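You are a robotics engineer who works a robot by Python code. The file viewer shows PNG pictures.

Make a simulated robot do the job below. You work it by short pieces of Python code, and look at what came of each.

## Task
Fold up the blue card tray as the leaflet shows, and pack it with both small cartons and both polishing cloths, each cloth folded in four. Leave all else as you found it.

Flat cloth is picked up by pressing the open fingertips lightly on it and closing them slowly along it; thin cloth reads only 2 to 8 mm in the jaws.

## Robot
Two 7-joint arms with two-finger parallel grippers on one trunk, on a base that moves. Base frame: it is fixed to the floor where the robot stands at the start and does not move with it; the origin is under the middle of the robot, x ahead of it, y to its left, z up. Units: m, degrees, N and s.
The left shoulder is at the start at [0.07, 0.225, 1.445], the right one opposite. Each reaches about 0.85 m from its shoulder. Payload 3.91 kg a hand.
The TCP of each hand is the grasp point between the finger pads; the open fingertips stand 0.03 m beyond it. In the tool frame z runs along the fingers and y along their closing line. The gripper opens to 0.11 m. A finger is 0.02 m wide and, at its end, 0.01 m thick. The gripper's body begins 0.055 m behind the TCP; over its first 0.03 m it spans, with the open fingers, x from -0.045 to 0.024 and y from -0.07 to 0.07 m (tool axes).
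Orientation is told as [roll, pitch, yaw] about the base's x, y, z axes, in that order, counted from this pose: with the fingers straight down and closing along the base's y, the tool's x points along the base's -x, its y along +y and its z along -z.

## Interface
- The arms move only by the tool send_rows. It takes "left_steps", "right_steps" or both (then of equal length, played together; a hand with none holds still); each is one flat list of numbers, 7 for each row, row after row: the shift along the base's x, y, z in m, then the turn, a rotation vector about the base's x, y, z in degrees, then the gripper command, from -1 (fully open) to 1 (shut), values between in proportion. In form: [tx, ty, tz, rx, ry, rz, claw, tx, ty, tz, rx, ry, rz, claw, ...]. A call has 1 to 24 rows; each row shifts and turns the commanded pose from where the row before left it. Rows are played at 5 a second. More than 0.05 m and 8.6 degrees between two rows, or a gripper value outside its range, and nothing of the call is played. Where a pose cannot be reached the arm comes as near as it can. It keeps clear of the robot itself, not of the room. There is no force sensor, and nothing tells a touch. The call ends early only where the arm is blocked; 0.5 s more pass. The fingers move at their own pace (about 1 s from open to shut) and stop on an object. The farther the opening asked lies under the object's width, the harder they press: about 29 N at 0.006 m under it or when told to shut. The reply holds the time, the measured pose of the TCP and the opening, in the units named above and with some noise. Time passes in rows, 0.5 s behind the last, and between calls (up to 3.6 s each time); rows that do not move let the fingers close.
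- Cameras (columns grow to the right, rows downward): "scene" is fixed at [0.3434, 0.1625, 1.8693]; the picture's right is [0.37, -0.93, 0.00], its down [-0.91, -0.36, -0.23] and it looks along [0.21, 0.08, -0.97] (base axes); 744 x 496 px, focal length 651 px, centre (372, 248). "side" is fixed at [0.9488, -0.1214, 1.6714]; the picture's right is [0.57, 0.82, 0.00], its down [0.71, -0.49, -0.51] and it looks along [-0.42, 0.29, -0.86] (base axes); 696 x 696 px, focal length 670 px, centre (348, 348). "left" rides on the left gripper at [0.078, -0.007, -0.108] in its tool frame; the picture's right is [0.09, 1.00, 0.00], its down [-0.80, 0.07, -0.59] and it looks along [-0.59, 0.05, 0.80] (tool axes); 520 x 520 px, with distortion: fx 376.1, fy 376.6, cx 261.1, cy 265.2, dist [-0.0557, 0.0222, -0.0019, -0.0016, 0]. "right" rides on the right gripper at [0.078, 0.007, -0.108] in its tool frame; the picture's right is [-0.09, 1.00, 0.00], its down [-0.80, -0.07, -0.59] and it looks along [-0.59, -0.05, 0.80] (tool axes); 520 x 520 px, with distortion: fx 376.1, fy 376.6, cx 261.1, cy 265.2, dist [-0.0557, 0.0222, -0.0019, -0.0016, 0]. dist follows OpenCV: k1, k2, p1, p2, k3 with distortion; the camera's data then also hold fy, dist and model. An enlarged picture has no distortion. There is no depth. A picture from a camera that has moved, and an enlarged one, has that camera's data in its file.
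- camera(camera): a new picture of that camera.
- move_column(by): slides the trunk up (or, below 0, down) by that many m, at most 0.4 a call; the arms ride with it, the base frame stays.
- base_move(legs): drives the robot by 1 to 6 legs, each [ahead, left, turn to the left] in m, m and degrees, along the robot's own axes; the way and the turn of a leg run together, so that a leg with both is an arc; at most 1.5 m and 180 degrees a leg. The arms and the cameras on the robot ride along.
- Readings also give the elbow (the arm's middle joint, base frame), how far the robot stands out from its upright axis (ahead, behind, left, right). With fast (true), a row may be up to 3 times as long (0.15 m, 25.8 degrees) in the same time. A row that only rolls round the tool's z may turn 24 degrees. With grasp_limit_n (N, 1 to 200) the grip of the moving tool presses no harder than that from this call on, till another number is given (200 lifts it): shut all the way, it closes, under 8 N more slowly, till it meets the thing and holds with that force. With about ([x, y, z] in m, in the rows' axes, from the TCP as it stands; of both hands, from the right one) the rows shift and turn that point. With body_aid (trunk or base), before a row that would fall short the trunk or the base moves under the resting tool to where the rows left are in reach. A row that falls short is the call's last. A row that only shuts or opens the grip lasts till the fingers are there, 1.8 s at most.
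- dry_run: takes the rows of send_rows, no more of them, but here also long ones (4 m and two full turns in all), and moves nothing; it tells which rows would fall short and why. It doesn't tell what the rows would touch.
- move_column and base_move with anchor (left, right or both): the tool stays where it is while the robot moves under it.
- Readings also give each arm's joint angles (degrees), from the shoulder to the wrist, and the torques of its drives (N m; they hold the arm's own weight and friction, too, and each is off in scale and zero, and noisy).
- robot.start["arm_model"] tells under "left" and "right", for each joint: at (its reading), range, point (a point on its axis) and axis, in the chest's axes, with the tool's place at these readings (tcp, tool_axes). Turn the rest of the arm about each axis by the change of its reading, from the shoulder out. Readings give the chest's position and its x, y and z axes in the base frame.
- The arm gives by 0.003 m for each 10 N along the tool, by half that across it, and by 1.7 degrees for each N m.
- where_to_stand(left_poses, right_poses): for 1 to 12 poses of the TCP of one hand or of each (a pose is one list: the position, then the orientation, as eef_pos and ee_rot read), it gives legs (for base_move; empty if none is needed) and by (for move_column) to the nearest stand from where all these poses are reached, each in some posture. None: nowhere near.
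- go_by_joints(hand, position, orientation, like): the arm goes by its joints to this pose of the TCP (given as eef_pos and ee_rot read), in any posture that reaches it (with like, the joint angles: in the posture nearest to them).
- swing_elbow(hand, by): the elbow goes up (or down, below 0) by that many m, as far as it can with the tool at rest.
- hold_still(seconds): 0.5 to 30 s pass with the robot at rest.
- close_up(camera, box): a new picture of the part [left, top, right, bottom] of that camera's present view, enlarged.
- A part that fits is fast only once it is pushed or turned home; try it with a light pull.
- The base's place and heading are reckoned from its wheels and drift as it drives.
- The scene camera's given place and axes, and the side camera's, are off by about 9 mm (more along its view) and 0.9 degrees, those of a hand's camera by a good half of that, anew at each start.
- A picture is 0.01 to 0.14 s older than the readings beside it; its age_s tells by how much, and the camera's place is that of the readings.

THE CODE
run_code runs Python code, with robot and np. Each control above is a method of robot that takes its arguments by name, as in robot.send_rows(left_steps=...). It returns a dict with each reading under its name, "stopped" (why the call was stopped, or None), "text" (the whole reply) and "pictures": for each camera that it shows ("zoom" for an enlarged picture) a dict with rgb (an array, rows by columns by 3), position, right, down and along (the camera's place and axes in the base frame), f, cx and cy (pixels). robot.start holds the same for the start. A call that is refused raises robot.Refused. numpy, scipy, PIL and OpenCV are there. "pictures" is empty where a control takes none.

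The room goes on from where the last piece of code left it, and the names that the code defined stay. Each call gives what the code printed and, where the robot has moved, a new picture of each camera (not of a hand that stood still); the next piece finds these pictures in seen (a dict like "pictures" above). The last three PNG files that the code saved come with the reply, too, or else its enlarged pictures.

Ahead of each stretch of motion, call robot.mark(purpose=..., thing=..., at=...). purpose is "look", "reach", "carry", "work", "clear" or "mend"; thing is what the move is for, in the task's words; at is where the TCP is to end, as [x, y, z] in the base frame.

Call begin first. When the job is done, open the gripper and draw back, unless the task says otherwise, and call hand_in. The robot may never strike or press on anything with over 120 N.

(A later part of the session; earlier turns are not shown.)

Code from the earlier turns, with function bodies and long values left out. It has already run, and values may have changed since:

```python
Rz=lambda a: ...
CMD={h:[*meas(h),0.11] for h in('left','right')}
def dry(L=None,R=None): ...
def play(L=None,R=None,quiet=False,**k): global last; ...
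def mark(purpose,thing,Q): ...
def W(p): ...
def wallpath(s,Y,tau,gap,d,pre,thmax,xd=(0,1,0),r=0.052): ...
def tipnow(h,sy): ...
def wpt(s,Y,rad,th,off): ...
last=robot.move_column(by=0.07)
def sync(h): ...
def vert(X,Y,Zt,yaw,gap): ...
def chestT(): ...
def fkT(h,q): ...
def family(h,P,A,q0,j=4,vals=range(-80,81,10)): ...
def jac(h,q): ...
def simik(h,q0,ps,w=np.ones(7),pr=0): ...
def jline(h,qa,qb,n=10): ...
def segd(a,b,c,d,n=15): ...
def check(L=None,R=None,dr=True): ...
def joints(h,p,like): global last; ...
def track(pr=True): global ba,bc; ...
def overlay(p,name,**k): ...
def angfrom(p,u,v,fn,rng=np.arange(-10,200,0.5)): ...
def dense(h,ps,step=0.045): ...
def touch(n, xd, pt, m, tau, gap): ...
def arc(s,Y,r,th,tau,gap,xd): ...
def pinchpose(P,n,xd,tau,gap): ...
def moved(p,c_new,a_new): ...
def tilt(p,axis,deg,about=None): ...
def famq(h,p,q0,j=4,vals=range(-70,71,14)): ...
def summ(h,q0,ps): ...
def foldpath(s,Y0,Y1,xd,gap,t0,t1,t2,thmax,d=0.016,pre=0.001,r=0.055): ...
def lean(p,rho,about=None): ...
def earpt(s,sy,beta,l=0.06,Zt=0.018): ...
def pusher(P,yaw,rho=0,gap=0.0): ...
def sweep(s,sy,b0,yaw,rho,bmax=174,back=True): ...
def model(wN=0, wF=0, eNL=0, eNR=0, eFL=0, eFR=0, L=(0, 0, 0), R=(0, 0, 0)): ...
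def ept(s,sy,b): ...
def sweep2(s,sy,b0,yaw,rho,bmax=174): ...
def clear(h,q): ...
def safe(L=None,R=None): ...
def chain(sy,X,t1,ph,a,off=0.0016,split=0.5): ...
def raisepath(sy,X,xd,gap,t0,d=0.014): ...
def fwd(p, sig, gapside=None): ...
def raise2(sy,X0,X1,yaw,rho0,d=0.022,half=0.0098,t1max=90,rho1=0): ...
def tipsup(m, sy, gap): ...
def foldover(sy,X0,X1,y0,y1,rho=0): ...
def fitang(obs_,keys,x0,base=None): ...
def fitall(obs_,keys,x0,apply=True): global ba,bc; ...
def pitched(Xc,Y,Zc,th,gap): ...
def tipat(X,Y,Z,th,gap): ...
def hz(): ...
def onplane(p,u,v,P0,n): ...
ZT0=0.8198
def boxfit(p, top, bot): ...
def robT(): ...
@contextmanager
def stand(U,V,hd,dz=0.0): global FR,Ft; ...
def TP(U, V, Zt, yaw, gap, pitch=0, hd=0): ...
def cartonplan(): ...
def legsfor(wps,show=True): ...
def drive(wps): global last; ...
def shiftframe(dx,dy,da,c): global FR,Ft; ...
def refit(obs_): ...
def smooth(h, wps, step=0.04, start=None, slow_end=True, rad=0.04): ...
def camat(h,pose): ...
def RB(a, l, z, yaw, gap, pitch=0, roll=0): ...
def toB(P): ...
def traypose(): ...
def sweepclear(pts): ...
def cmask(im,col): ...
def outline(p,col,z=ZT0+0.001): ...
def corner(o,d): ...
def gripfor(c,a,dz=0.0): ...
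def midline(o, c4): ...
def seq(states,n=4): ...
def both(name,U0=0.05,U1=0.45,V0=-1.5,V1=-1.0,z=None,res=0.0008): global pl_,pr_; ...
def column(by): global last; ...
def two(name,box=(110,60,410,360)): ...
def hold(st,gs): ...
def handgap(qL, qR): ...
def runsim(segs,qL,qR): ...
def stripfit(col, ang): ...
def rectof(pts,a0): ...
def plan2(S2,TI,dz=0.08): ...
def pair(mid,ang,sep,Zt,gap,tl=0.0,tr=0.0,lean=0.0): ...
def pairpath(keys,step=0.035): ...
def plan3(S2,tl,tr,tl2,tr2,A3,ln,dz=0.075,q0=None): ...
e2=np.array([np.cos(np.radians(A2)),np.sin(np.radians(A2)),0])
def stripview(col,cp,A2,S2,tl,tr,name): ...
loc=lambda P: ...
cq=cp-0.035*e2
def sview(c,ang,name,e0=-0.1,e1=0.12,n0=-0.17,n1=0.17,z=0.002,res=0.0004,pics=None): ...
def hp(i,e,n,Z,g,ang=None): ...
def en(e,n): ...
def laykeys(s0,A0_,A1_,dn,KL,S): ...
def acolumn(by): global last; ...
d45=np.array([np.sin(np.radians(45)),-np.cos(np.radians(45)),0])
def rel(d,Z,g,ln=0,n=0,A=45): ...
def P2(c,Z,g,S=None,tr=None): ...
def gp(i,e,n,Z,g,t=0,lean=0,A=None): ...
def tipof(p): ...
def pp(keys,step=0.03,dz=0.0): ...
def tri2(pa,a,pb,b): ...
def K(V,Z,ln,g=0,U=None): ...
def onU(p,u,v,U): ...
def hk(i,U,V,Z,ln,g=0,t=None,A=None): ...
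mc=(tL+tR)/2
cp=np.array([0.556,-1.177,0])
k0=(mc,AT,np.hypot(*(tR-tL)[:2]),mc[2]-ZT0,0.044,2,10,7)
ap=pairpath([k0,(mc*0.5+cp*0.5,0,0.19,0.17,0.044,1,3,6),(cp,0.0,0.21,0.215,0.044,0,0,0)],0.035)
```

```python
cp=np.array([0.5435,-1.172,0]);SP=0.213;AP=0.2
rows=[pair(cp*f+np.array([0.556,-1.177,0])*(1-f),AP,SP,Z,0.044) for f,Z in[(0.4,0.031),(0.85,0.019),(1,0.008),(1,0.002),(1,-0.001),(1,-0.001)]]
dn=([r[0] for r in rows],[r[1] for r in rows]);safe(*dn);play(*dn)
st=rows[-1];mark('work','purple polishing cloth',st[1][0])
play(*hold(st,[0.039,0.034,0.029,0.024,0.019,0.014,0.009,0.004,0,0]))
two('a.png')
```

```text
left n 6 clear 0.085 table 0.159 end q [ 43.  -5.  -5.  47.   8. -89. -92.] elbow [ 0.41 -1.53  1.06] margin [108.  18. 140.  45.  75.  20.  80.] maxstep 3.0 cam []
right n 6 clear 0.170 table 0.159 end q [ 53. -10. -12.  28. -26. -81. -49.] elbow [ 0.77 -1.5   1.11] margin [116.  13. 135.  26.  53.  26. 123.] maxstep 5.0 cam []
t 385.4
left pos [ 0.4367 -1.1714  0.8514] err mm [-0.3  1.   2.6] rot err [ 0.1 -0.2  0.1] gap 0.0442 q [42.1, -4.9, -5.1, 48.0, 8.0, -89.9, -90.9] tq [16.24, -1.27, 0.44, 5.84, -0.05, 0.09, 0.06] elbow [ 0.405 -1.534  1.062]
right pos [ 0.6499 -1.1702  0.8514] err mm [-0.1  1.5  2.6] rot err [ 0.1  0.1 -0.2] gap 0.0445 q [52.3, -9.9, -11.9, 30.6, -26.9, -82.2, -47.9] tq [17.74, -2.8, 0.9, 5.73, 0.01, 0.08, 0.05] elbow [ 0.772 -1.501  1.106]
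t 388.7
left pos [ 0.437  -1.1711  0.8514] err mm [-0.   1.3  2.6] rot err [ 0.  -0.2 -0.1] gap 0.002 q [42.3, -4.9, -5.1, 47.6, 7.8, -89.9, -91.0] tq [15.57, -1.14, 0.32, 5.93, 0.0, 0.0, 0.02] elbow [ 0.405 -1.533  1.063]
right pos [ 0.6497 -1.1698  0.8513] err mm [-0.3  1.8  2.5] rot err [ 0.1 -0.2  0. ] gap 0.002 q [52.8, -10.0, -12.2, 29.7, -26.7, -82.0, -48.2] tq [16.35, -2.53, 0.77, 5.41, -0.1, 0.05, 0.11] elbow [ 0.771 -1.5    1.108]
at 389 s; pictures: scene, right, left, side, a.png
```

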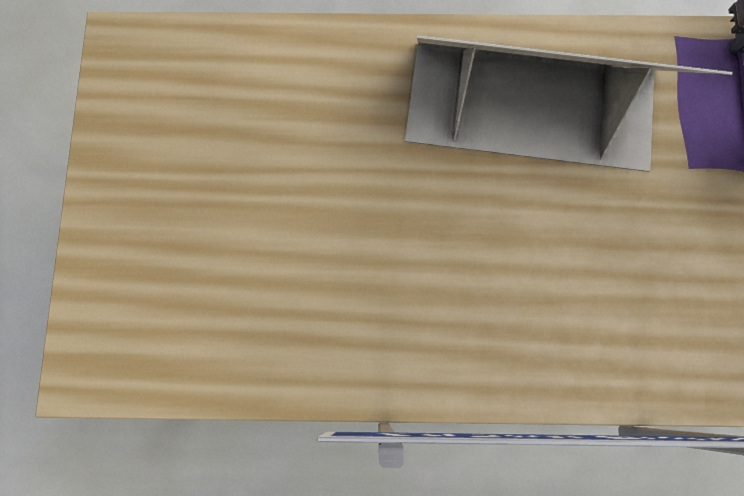

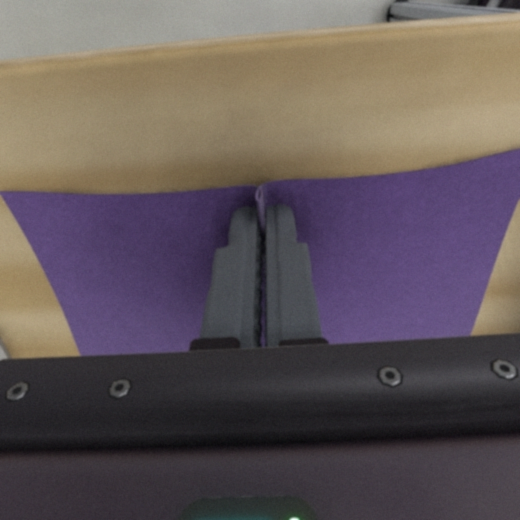

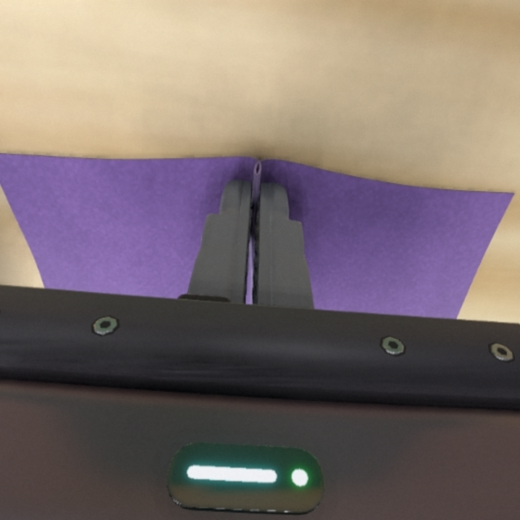

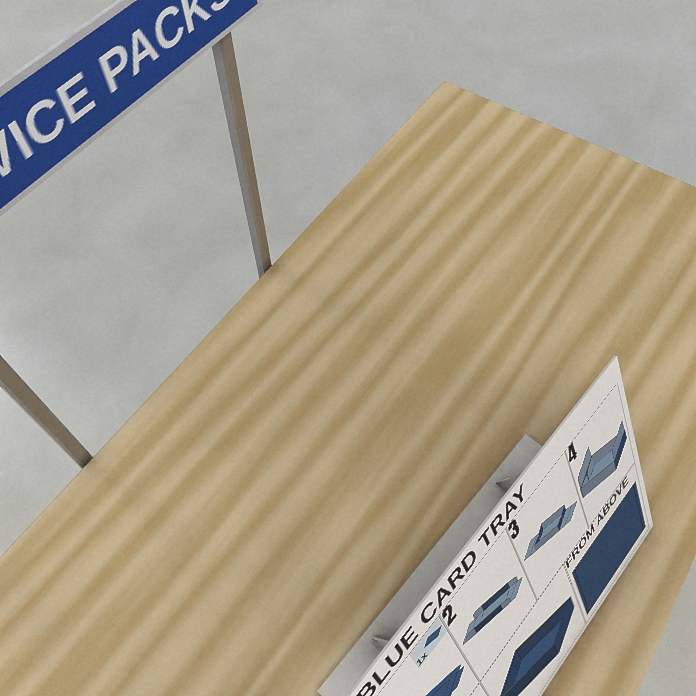

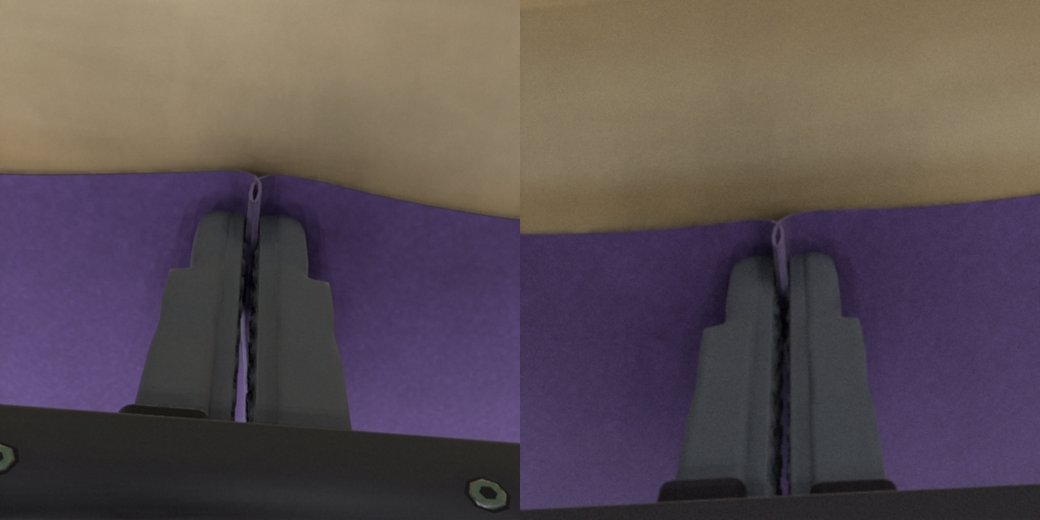

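```python
def rebase(ps,goal,dz):
    u,v,h=robT();D=Rz(h-goal[2])
    return [[D@(p[0]-[goal[0],goal[1],0])+[u,v,-dz],D@p[1],p[2]] for p in ps]
GOAL=(0.262,-1.796,88.5)
def ride(p,goal,dz):
    u,v,h=robT();D=Rz(goal[2]-h);return D@(p-[u,v,0])+[goal[0],goal[1],dz]
def layplan(cur,A0_,Z0,ln0,ln1,s,A=45,S=0.213):
    d=np.array([np.sin(np.radians(A)),-np.cos(np.radians(A)),0])
    ks=[(cur,A0_,S,Z0,0,0,0,0),(cur*0.45+s*0.55,A*0.5,S,0.125,0,0,0,ln0*0.6),(s,A,S,0.12,0,0,0,ln0)]
    k2=[(s-x*d,A,S,Z,0,0,0,ln0+(ln1-ln0)*x/0.125) for x,Z in[(0,.12),(.006,.108),(.022,.094),(.046,.075),(.08,.043),(.102,.026),(.122,.014),(.13,.009)]]
    return pairpath(ks,0.035),pairpath(k2,0.022)
for dz,ln0,ln1,e_,n_ in[(0.115,15,12,0.112,-0.007),(0.115,20,12,0.112,-0.007),(0.125,15,15,0.112,-0.007),(0.115,15,12,0.112,0.005)]:
    cur=ride(cp,GOAL,0);s=en(e_,n_)
    a,b=layplan(cur,AP+GOAL[2]-robT()[2],dz,ln0,ln1,s)
    bru=pairpath([(s-0.13*d45,45,0.213,0.009,0,0,0,ln1),(s-0.167*d45,45,0.213,0.007,0,0,0,ln1+3)],0.02)
    print('---',dz,ln0,ln1,e_,n_)
    with stand(*GOAL,dz): runsim([('in',a),('lay',b),('brush',bru)],last['left_joint angles'],last['right_joint angles'])
    dry(rebase(a[0]+b[0]+bru[0],GOAL,dz),rebase(a[1]+b[1]+bru[1],GOAL,dz))
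```

```text
@contextmanager
--- 0.115 15 12 0.112 -0.007
in gap 0.039 cam [np.int64(4), np.int64(0)]
  L q0 [ 42  -5  -5  48   8 -90 -91] end [  20   20  -73  109   40 -108  -12] J2 -5..20 J6 -108..-91 J5 10..40 margin 7 clear 0.13 step 9
  R q0 [ 53 -10 -12  30 -27 -82 -48] end [ 14 -14  14  89 -77 -94 -72] J2 -14..-5 J6 -94..-83 J5 -77..-30 margin 7 clear 0.12 step 7
lay gap 0.048 cam [np.int64(4), np.int64(0)]
  L q0 [  20   20  -73  109   40 -108  -12] end [  2   8 -35  88  32 -82 -41] J2 8..20 J6 -106..-82 J5 32..41 margin 9 clear 0.36 step 5
  R q0 [ 14 -14  14  89 -77 -94 -72] end [ 38  -4 -26  39 -35 -59 -80] J2 -10..2 J6 -90..-59 J5 -75..-35 margin 9 clear 0.17 step 6
brush gap 0.089 cam [np.int64(0), np.int64(0)]
  L q0 [  2   8 -35  88  32 -82 -41] end [  4   8 -33  85  31 -80 -42] J2 8..8 J6 -82..-80 J5 31..32 margin 31 clear 0.33 step 1
  R q0 [ 38  -4 -26  39 -35 -59 -80] end [ 45  -9 -26  24 -28 -51 -85] J2 -9..-5 J6 -57..-51 J5 -34..-28 margin 14 clear 0.17 step 4
every row is in reach
--- 0.115 20 12 0.112 -0.007
in gap 0.040 cam [np.int64(4), np.int64(0)]
  L q0 [ 42  -5  -5  48   8 -90 -91] end [  26   20  -81  108   40 -109   -6] J2 -5..21 J6 -109..-91 J5 10..40 margin 6 clear 0.13 step 11
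  R q0 [ 53 -10 -12  30 -27 -82 -48] end [ 12 -11  13  91 -80 -86 -69] J2 -11..-4 J6 -88..-83 J5 -80..-30 margin 4 clear 0.12 step 8
lay gap 0.051 cam [np.int64(4), np.int64(0)]
  L q0 [  26   20  -81  108   40 -109   -6] end [  2   8 -34  88  32 -82 -40] J2 8..21 J6 -107..-82 J5 32..42 margin 8 clear 0.36 step 6
  R q0 [ 12 -11  13  91 -80 -86 -69] end [ 37  -4 -25  39 -34 -60 -81] J2 -6..2 J6 -82..-60 J5 -75..-34 margin 9 clear 0.17 step 6
brush gap 0.089 cam [np.int64(0), np.int64(0)]
  L q0 [  2   8 -34  88  32 -82 -40] end [  4   8 -33  85  31 -80 -41] J2 8..8 J6 -82..-80 J5 31..32 margin 31 clear 0.33 step 1
  R q0 [ 37  -4 -25  39 -34 -60 -81] end [ 45  -9 -25  25 -28 -51 -87] J2 -9..-5 J6 -58..-51 J5 -33..-28 margin 14 clear 0.17 step 4
every row is in reach
--- 0.125 15 15 0.112 -0.007
in gap 0.046 cam [np.int64(3), np.int64(0)]
  L q0 [ 42  -5  -5  48   8 -90 -91] end [  19   19  -74  108   42 -106  -13] J2 -5..19 J6 -106..-91 J5 10..42 margin 9 clear 0.13 step 9
  R q0 [ 53 -10 -12  30 -27 -82 -48] end [ 13 -10  11  87 -77 -90 -69] J2 -10..-4 J6 -90..-83 J5 -77..-30 margin 7 clear 0.12 step 7
lay gap 0.056 cam [np.int64(3), np.int64(0)]
  L q0 [  19   19  -74  108   42 -106  -13] end [  3   9 -39  86  33 -80 -37] J2 9..19 J6 -104..-80 J5 33..43 margin 11 clear 0.37 step 4
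  R q0 [ 13 -10  11  87 -77 -90 -69] end [ 36  -2 -27  41 -34 -55 -81] J2 -6..3 J6 -86..-55 J5 -74..-34 margin 10 clear 0.17 step 6
brush gap 0.089 cam [np.int64(0), np.int64(0)]
  L q0 [  3   9 -39  86  33 -80 -37] end [  5  10 -37  83  32 -77 -38] J2 10..10 J6 -79..-77 J5 32..33 margin 33 clear 0.34 step 1
  R q0 [ 36  -2 -27  41 -34 -55 -81] end [ 43  -8 -27  26 -28 -47 -86] J2 -8..-3 J6 -53..-47 J5 -32..-28 margin 15 clear 0.17 step 4
every row is in reach
--- 0.115 15 12 0.112 0.005
in gap 0.037 cam [np.int64(4), np.int64(0)]
  L q0 [ 42  -5  -5  48   8 -90 -91] end [  21   18  -73  107   41 -108  -13] J2 -5..18 J6 -108..-91 J5 10..41 margin 7 clear 0.13 step 9
  R q0 [ 53 -10 -12  30 -27 -82 -48] end [ 16 -13  15  87 -77 -93 -72] J2 -13..-5 J6 -93..-83 J5 -77..-30 margin 7 clear 0.11 step 7
lay gap 0.047 cam [np.int64(4), np.int64(0)]
  L q0 [  21   18  -73  107   41 -108  -13] end [  4   6 -35  85  33 -82 -41] J2 6..18 J6 -106..-82 J5 33..42 margin 9 clear 0.36 step 5
  R q0 [ 16 -13  15  87 -77 -93 -72] end [ 39  -4 -25  36 -34 -58 -82] J2 -9..2 J6 -89..-58 J5 -75..-34 margin 9 clear 0.16 step 6
brush gap 0.089 cam [np.int64(0), np.int64(0)]
  L q0 [  4   6 -35  85  33 -82 -41] end [  6   7 -33  82  31 -79 -42] J2 7..7 J6 -81..-79 J5 31..32 margin 30 clear 0.33 step 1
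  R q0 [ 39  -4 -25  36 -34 -58 -82] end [ 48 -10 -24  19 -26 -49 -89] J2 -10..-5 J6 -56..-49 J5 -33..-26 margin 13 clear 0.16 step 5
every row is in reach
at 389 s; pictures: scene, side
```

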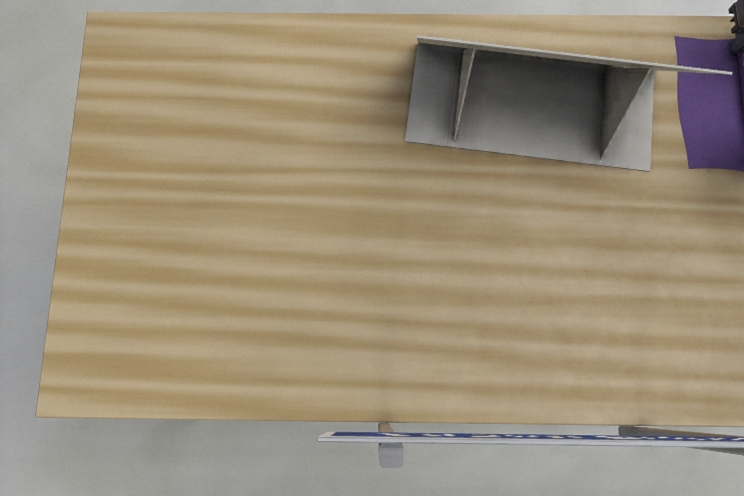

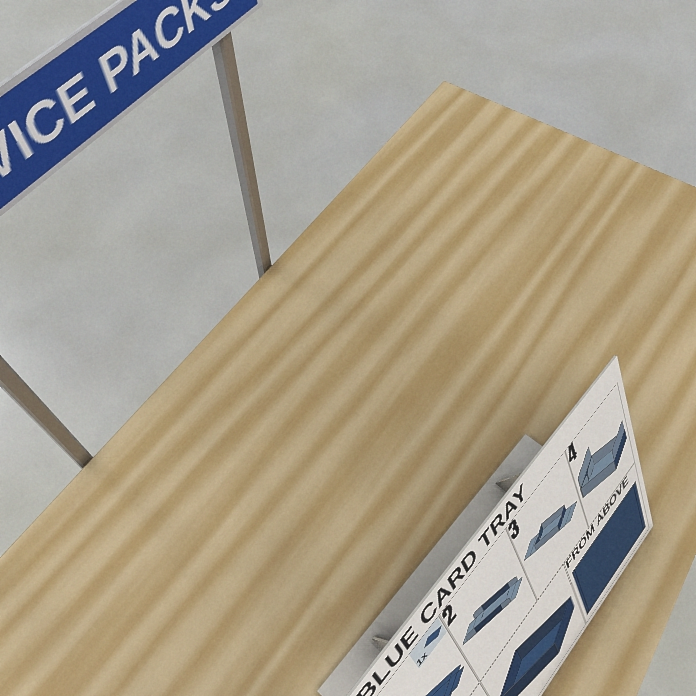

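```python
def layplan(cur,A0_,Z0,ln0,ln1,s,A=45,S=0.213,t0=0):
    d=np.array([np.sin(np.radians(A)),-np.cos(np.radians(A)),0])
    ks=[(cur,A0_,S,Z0,0,0,0,0),(cur*0.45+s*0.55,A*0.5,S,0.125,0,t0/2,0,ln0*0.6),(s,A,S,0.119,0,t0,0,ln0)]
    k2=[(s-x*d,A,S,Z,0,t0*max(0,1-x/0.06),0,ln0+(ln1-ln0)*x/0.13) for x,Z in[(0,.119),(.008,.107),(.024,.093),(.046,.075),(.08,.043),(.102,.026),(.122,.015),(.13,.01)]]
    return pairpath(ks,0.035),pairpath(k2,0.022)
for dz,ln0,ln1,e_,n_,t0,A in[(0.14,10,17,0.108,-0.007,5,43),(0.135,10,17,0.105,-0.005,6,42),(0.145,8,19,0.108,-0.007,4,42)]:
    cur=ride(cp,GOAL,0);s=en(e_,n_);d_=np.array([np.sin(np.radians(A)),-np.cos(np.radians(A)),0])
    a,b=layplan(cur,AP+GOAL[2]-robT()[2],dz,ln0,ln1,s,A,t0=t0)
    bru=pairpath([(s-0.13*d_,A,0.213,0.01,0,0,0,ln1),(s-0.165*d_,A,0.213,0.008,0,0,0,ln1+2)],0.02)
    print('---',dz,ln0,ln1,e_,n_)
    with stand(*GOAL,dz): runsim([('in',a),('lay',b),('brush',bru)],last['left_joint angles'],last['right_joint angles'])
    dry(rebase(a[0]+b[0]+bru[0],GOAL,dz),rebase(a[1]+b[1]+bru[1],GOAL,dz))
```

```text
--- 0.14 10 17 0.108 -0.007
in gap 0.078 cam [np.int64(0), np.int64(0)]
  L q0 [ 42  -5  -5  48   8 -90 -91] end [  8  19 -62 109  45 -96 -28] J2 -5..19 J6 -96..-91 J5 10..45 margin 18 clear 0.12 step 8
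  R q0 [ 53 -10 -12  30 -27 -82 -48] end [ 15  -7   5  82 -73 -91 -66] J2 -9..-4 J6 -91..-83 J5 -73..-29 margin 11 clear 0.11 step 6
lay gap 0.084 cam [np.int64(0), np.int64(0)]
  L q0 [  8  19 -62 109  45 -96 -28] end [  4   8 -39  82  34 -75 -40] J2 8..18 J6 -95..-75 J5 34..45 margin 20 clear 0.36 step 3
  R q0 [ 15  -7   5  82 -73 -91 -66] end [ 36  -2 -29  38 -32 -50 -80] J2 -4..4 J6 -86..-50 J5 -70..-32 margin 14 clear 0.17 step 6
brush gap 0.089 cam [np.int64(0), np.int64(0)]
  L q0 [  4   8 -39  82  34 -75 -40] end [  5   8 -36  79  32 -73 -41] J2 8..8 J6 -75..-73 J5 32..34 margin 31 clear 0.33 step 1
  R q0 [ 36  -2 -29  38 -32 -50 -80] end [ 45  -8 -28  20 -26 -42 -86] J2 -8..-3 J6 -48..-42 J5 -31..-26 margin 15 clear 0.17 step 6
every row is in reach
--- 0.135 10 17 0.105 -0.005
in gap 0.081 cam [np.int64(0), np.int64(0)]
  L q0 [ 42  -5  -5  48   8 -90 -91] end [  6  19 -60 110  45 -95 -30] J2 -5..19 J6 -96..-91 J5 10..45 margin 18 clear 0.13 step 8
  R q0 [ 53 -10 -12  30 -27 -82 -48] end [ 15  -8   6  83 -72 -92 -66] J2 -9..-4 J6 -92..-83 J5 -72..-30 margin 12 clear 0.11 step 7
lay gap 0.087 cam [np.int64(0), np.int64(0)]
  L q0 [  6  19 -60 110  45 -95 -30] end [  4   8 -38  82  34 -76 -41] J2 8..18 J6 -94..-76 J5 34..44 margin 21 clear 0.36 step 3
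  R q0 [ 15  -8   6  83 -72 -92 -66] end [ 36  -2 -28  39 -32 -50 -79] J2 -5..4 J6 -88..-50 J5 -70..-32 margin 14 clear 0.17 step 5
brush gap 0.089 cam [np.int64(0), np.int64(0)]
  L q0 [  4   8 -38  82  34 -76 -41] end [  6   8 -35  79  31 -73 -42] J2 8..8 J6 -75..-73 J5 31..33 margin 31 clear 0.32 step 1
  R q0 [ 36  -2 -28  39 -32 -50 -79] end [ 45  -8 -27  21 -26 -43 -85] J2 -8..-3 J6 -49..-43 J5 -31..-26 margin 15 clear 0.16 step 6
every row is in reach
--- 0.145 8 19 0.108 -0.007
in gap 0.079 cam [np.int64(0), np.int64(0)]
  L q0 [ 42  -5  -5  48   8 -90 -91] end [  5  16 -58 108  45 -96 -33] J2 -5..16 J6 -96..-91 J5 10..45 margin 18 clear 0.12 step 7
  R q0 [ 53 -10 -12  30 -27 -82 -48] end [ 16  -7   4  81 -71 -92 -65] J2 -9..-4 J6 -92..-83 J5 -71..-29 margin 13 clear 0.11 step 6
lay gap 0.085 cam [np.int64(0), np.int64(0)]
  L q0 [  5  16 -58 108  45 -96 -33] end [  5   9 -41  81  35 -74 -40] J2 9..16 J6 -95..-74 J5 35..44 margin 20 clear 0.36 step 3
  R q0 [ 16  -7   4  81 -71 -92 -65] end [ 34  -1 -29  40 -31 -47 -79] J2 -4..5 J6 -87..-47 J5 -69..-31 margin 15 clear 0.17 step 5
brush gap 0.089 cam [np.int64(0), np.int64(0)]
  L q0 [  5   9 -41  81  35 -74 -40] end [  6   9 -38  78  33 -71 -40] J2 9..9 J6 -73..-71 J5 33..35 margin 32 clear 0.33 step 1
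  R q0 [ 34  -1 -29  40 -31 -47 -79] end [ 43  -7 -29  22 -26 -40 -84] J2 -7..-2 J6 -46..-40 J5 -30..-26 margin 16 clear 0.17 step 5
every row is in reach
at 389 s; pictures: scene, side
```

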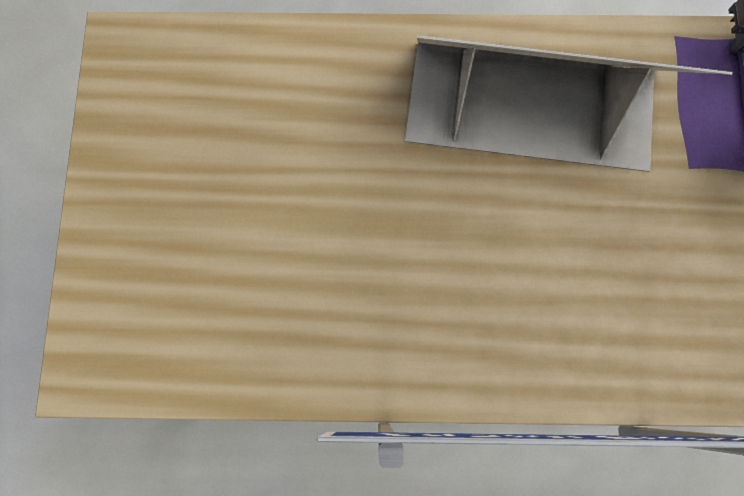

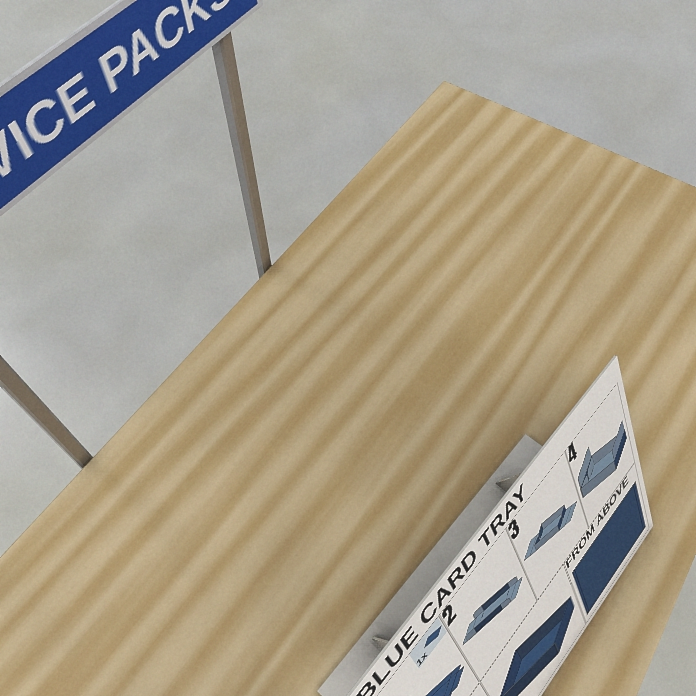

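```python
mark('carry','purple polishing cloth',en(0.108,0.1)+[0,0,ZT0+0.15])
column(0.135);sync('left');sync('right')
for h in CMD: CMD[h][2]=0
two('a.png')
drive([GOAL])
print(tipof(CMD['left'])-[0,0,ZT0],tipof(CMD['right'])-[0,0,ZT0])
```

```text
stopped None chest [1.4212, -0.7229, 1.404]
left pos [ 0.4369 -1.1715  0.9825] err mm [-0.   1.3  2.6] rot err [-0.2 -0.2 -0.1] gap 0.002 q [41.7, -5.0, -5.3, 48.3, 9.6, -90.1, -92.5] tq [18.62, -0.86, -0.09, 7.79, 0.11, -0.09, 0.04] elbow [ 0.405 -1.535  1.195]
right pos [ 0.6501 -1.1697  0.983 ] err mm [-0.3  1.8  2.5] rot err [-0.1 -0.2  0.1] gap 0.002 q [52.1, -9.8, -12.1, 30.8, -27.2, -82.5, -47.8] tq [19.0, -2.83, 1.13, 7.37, -0.2, -0.21, 0.16] elbow [ 0.771 -1.502  1.239]
legs [[0.019, 0.341, -1.901]] min dist to table 0.298
stopped None t 394.2 at [ 0.265 -1.794 88.901]
left pos [ 0.1103 -1.1445  0.9828] err mm [0. 0. 0.] rot err [ 0.  0. -0.] gap 0.002 q [41.9, -5.0, -5.3, 48.1, 9.6, -90.0, -92.5] tq [18.65, -1.15, 0.28, 7.53, 0.0, 0.01, 0.02] elbow [ 0.072 -1.507  1.195]
right pos [ 0.3233 -1.1481  0.9832] err mm [0. 0. 0.] rot err [ 0. -0. -0.] gap 0.002 q [52.1, -9.9, -12.2, 30.8, -27.2, -82.5, -47.7] tq [19.84, -3.19, 0.82, 6.84, -0.04, -0.13, 0.11] elbow [ 0.439 -1.483  1.239]
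[ 0.1104 -1.1446  0.133 ] [ 0.3234 -1.1482  0.1334]
at 394 s; pictures: scene, right, left, side, a.png
```

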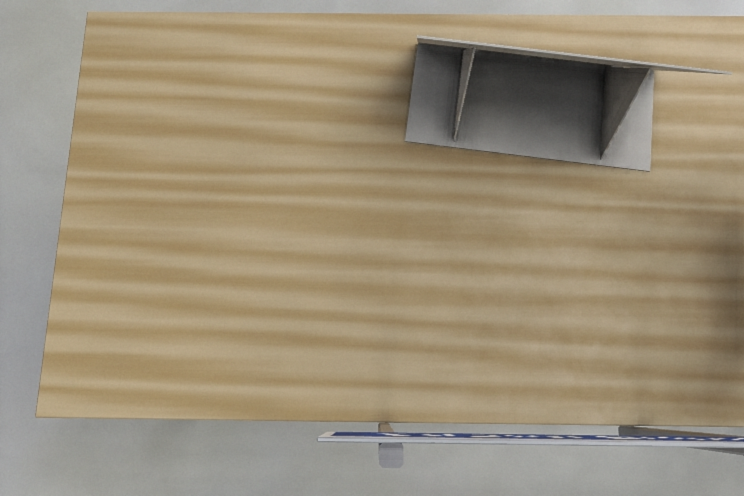

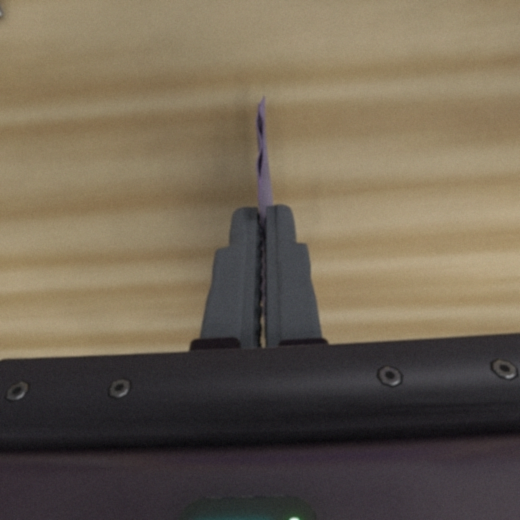

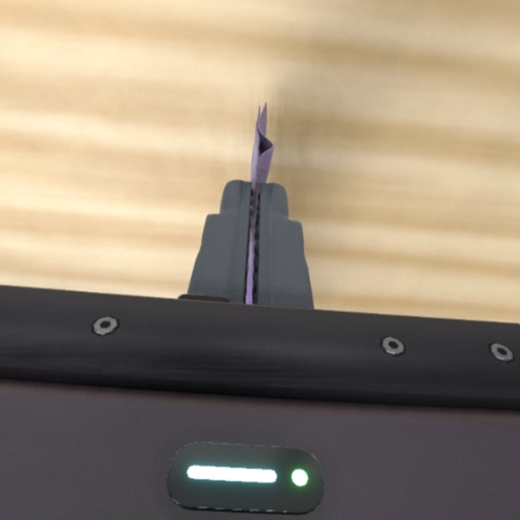

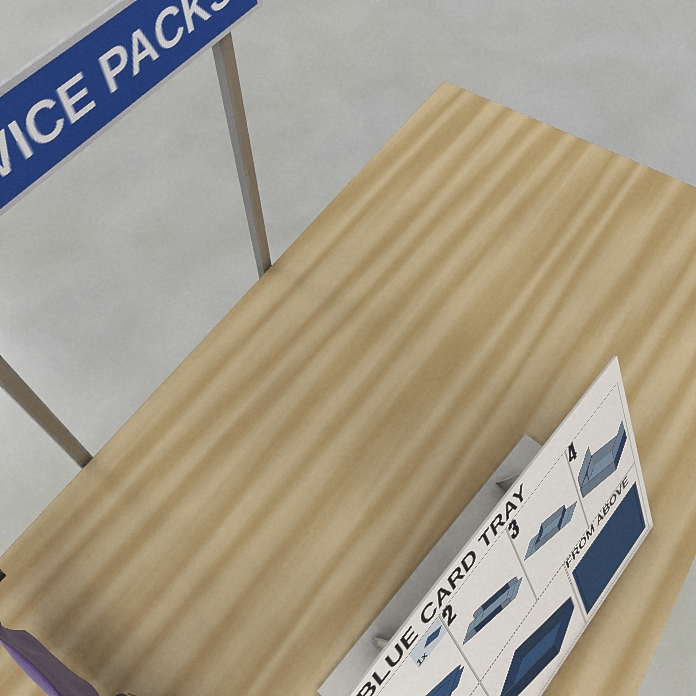

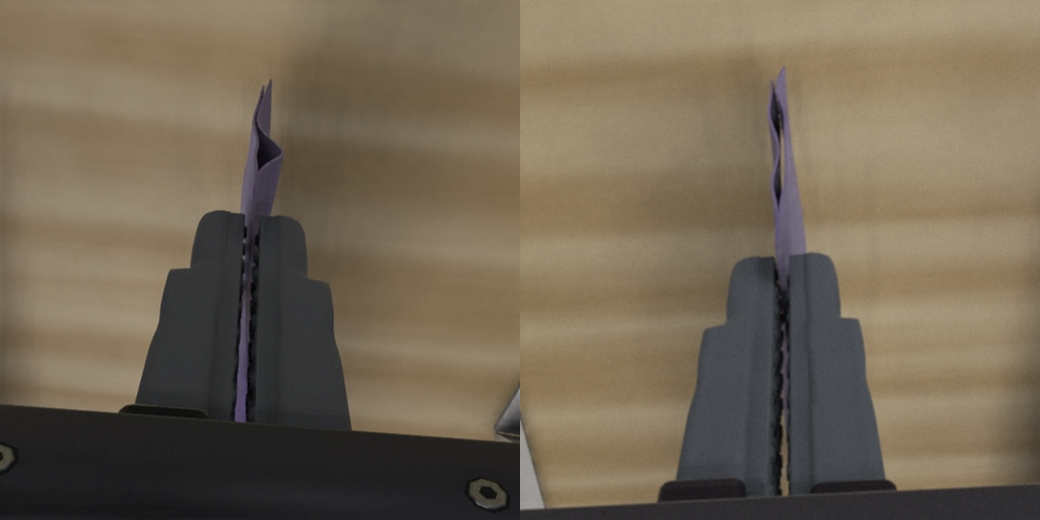

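```python
tL,tR=tipof(CMD['left']),tipof(CMD['right']);cur=(tL+tR)/2;dd=tR-tL;A0_=np.degrees(np.arctan2(dd[1],dd[0]));Z0=cur[2]-ZT0;cur[2]=0
AL=43;sL=en(0.106,-0.006);dL=np.array([np.sin(np.radians(AL)),-np.cos(np.radians(AL)),0]);nL=np.array([np.cos(np.radians(AL)),np.sin(np.radians(AL)),0])
a=pairpath([(cur,A0_,SP,Z0,0,0,0,0),(cur*0.45+sL*0.55,AL*0.5,SP,0.13,0,2.5,0,6),(sL,AL,SP,0.124,0,5,0,10)],0.033)
b=pairpath([(sL-x*dL,AL,SP,Z,0,5*max(0,1-x/0.06),0,10+6*x/0.13) for x,Z in[(0,.124),(.005,.112),(.022,.097),(.046,.076),(.08,.043),(.102,.026),(.122,.015),(.13,.0105)]],0.021)
runsim([('in',a),('lay',b)],last['left_joint angles'],last['right_joint angles']);safe(a[0]+b[0],a[1]+b[1])
mark('work','purple polishing cloth',b[1][-1][0]);play(*a,quiet=True);play(*b)
sview(cq,-43,'a.png',e0=-0.06,e1=0.16)
```

```text
in gap 0.070 cam [np.int64(1), np.int64(0)]
  L q0 [ 42  -5  -5  48  10 -90 -92] end [ 10  19 -64 111  45 -98 -27] J2 -5..19 J6 -98..-91 J5 11..45 margin 17 clear 0.12 step 8
  R q0 [ 52 -10 -12  31 -27 -82 -48] end [ 14 -11  10  85 -73 -95 -69] J2 -11..-5 J6 -95..-83 J5 -73..-30 margin 11 clear 0.12 step 7
lay gap 0.076 cam [np.int64(0), np.int64(0)]
  L q0 [ 10  19 -64 111  45 -98 -27] end [  4   8 -39  83  35 -77 -42] J2 8..19 J6 -97..-77 J5 35..45 margin 18 clear 0.36 step 3
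  R q0 [ 14 -11  10  85 -73 -95 -69] end [ 35  -1 -28  41 -33 -52 -78] J2 -7..4 J6 -91..-52 J5 -72..-33 margin 12 clear 0.17 step 5
left n 24 clear 0.121 table 0.162 end q [  4.   8. -39.  83.  35. -77. -42.] elbow [ 0.01 -1.68  1.11] margin [70. 18. 83. 33. 39. 17. 81.] maxstep 8.0 cam [12]
right n 24 clear 0.117 table 0.162 end q [ 35.  -1. -28.  41. -33. -52. -78.] elbow [ 0.48 -1.54  1.17] margin [ 80.  12. 119.  33.  11.  20.  94.] maxstep 7.0 cam []
t 403.2
left pos [ 0.1521 -1.3492  0.8602] err mm [ 0.3 -2.1  1.1] rot err [-0.1 -0.1  0.2] gap 0.002 q [67.2, 18.3, -115.7, 79.6, -58.6, -31.0, 107.3] tq [14.57, -0.53, 5.96, 1.37, -0.25, -0.17, 0.02] elbow [-0.032 -1.455  1.284]
right pos [ 0.3073 -1.2031  0.8604] err mm [-0.2 -1.3  1.3] rot err [-0.2 -0.1  0. ] gap 0.002 q [28.9, -6.2, -15.7, 46.4, -19.1, -60.0, -99.1] tq [14.89, -3.49, 0.99, 7.23, -0.27, 0.32, 0.08] elbow [ 0.455 -1.567  1.153]
at 403 s; pictures: scene, right, left, side, a.png
```

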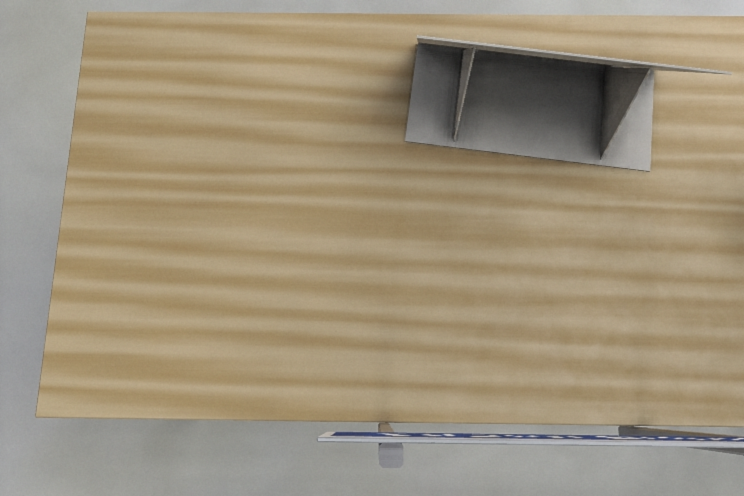

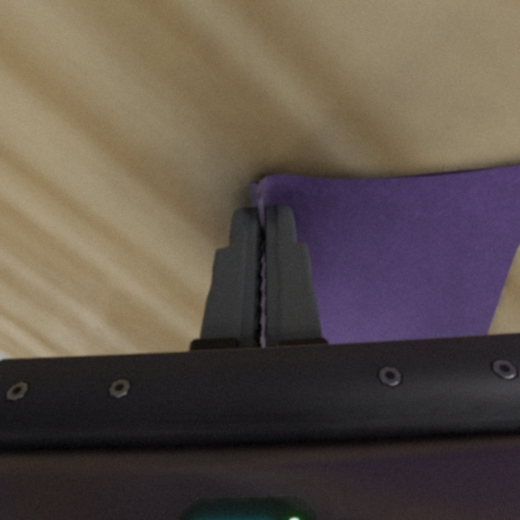

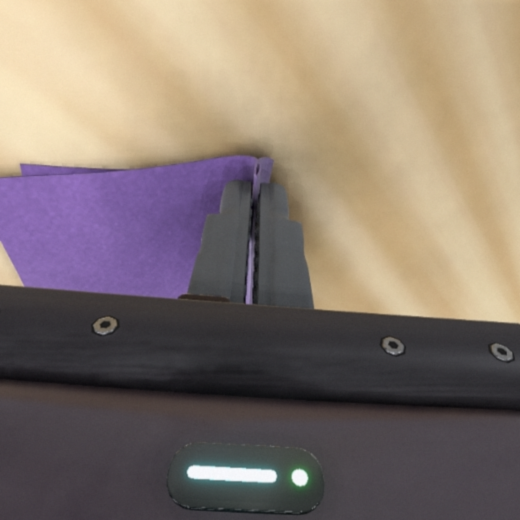

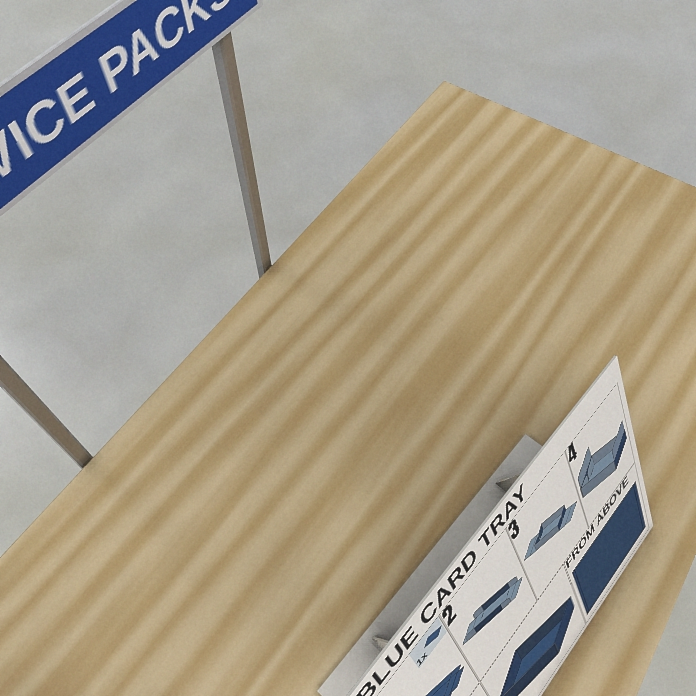

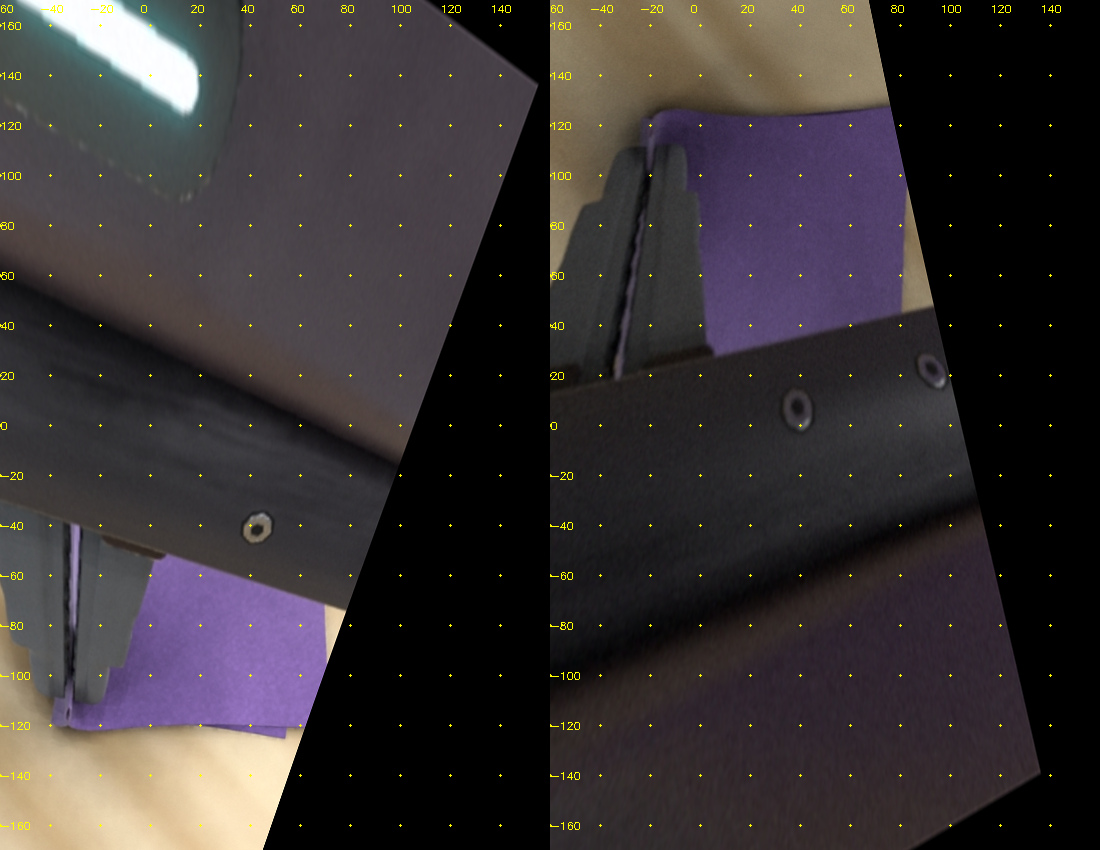

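```python
def rel(d,Z,g,ln,n=0): return pair(sL-d*dL+n*nL,AL,SP,Z+(g/2+0.007)*np.sin(np.radians(ln)),g,0,0,ln)
r1=rel(.133,.0062,0,16,-0.002);r2=[[p[0],p[1],0.018] for p in r1]
rows=[r1,r2]+[rel(d,Z,.018,ln,-0.002) for d,Z,ln in[(.138,.0028,16),(.144,.0015,16.5),(.151,.0012,17),(.158,.0012,18),(.165,.0015,19),(.170,.004,20),(.170,.014,20)]]
br=([r[0] for r in rows],[r[1] for r in rows])
q1,q2=runsim([('brush',br)],last['left_joint angles'],last['right_joint angles']);dry(*br)
cg=en(0.0,0.0);AG=-43
re=pairpath([(sL-.170*dL-0.002*nL,AL,SP,0.0195,0.018,0,0,20),(sL-.15*dL-0.002*nL,AL-4,SP,0.04,0.025,0,0,15),(cg-0.01*e2,22,0.205,0.052,0.04,0,0,6),(cg,0,0.20,0.052,0.046,0,2),(cg,-33,0.15,0.042,0.046,0,9),(cg,AG,0.10,0.035,0.046,0,13)],0.03)
runsim([('re',re)],q1,q2);dry(br[0]+re[0],br[1]+re[1])
```

```text
brush gap 0.087 cam [np.int64(0), np.int64(0)]
  L q0 [  67   18 -116   80  -59  -31  107] end [  69   20 -117   77  -58  -32  104] J2 18..20 J6 -32..-30 J5 -58..-56 margin 26 clear 0.33 step 2
  R q0 [ 29  -6 -16  46 -19 -60 -99] end [  36  -10  -15   34  -17  -52 -101] J2 -10..-7 J6 -58..-50 J5 -18..-16 margin 13 clear 0.16 step 4
every row is in reach
re gap 0.026 cam [np.int64(0), np.int64(0)]
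  L q0 [  69   20 -117   77  -58  -32  104] end [  78    1 -134   51  -47   15   20] J2 1..25 J6 -30..15 J5 -58..-47 margin 13 clear 0.24 step 7
  R q0 [  36  -10  -15   34  -17  -52 -101] end [  3 -14 -20  79  22 -74 -50] J2 -14..-6 J6 -88..-58 J5 -17..22 margin 9 clear 0.16 step 7
every row is in reach
at 403 s; pictures: scene, side
```

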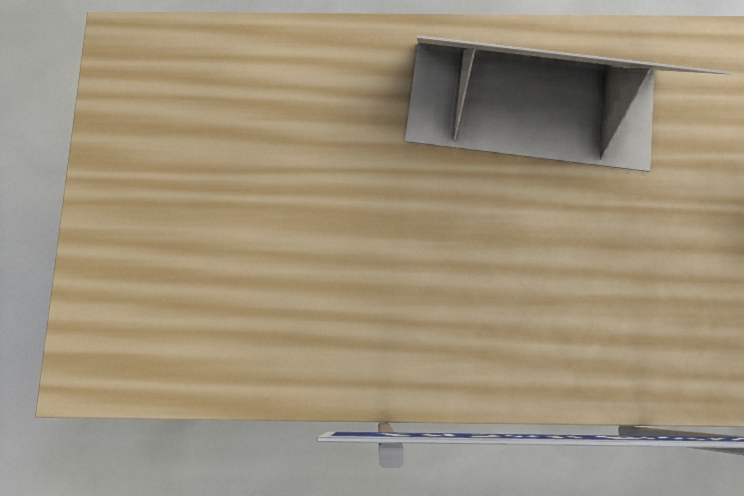

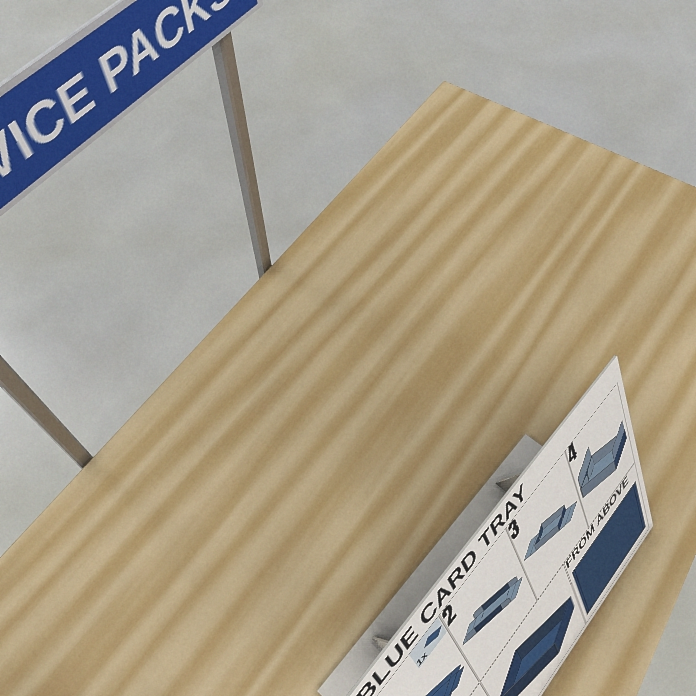

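```python
sync('left');sync('right')
for h in CMD: CMD[h][2]=0
safe(*br);play(*br)
sview(cq,-43,'a.png',e0=-0.1,e1=0.12)
```

```text
left n 9 clear 0.326 table 0.155 end q [  69.   20. -117.   77.  -58.  -32.  104.] elbow [-0.04 -1.45  1.29] margin [101.  41.  29.  66.  26.  83.  66.] maxstep 2.0 cam []
right n 9 clear 0.160 table 0.155 end q [  36.  -10.  -15.   34.  -17.  -52. -101.] elbow [ 0.44 -1.54  1.18] margin [ 97.  13. 131.  28.  66.  57.  70.] maxstep 4.0 cam []
t 406.4
left pos [ 0.1248 -1.3205  0.8671] err mm [ 0.4  0.2 -0.4] rot err [ 0.   0.3 -0.3] gap 0.0179 q [69.5, 19.2, -117.7, 78.0, -57.9, -32.0, 105.2] tq [15.71, 0.17, 6.09, 1.31, -0.21, -0.37, 0.05] elbow [-0.037 -1.452  1.294]
right pos [ 0.2806 -1.175   0.8674] err mm [ 0.5  0.4 -0.1] rot err [ 0.1 -0.  -0.1] gap 0.0179 q [34.9, -9.0, -15.9, 37.1, -17.3, -53.0, -99.8] tq [15.62, -4.46, 0.65, 7.33, -0.27, 0.28, 0.12] elbow [ 0.441 -1.543  1.173]
at 406 s; pictures: scene, right, left, side, a.png
```

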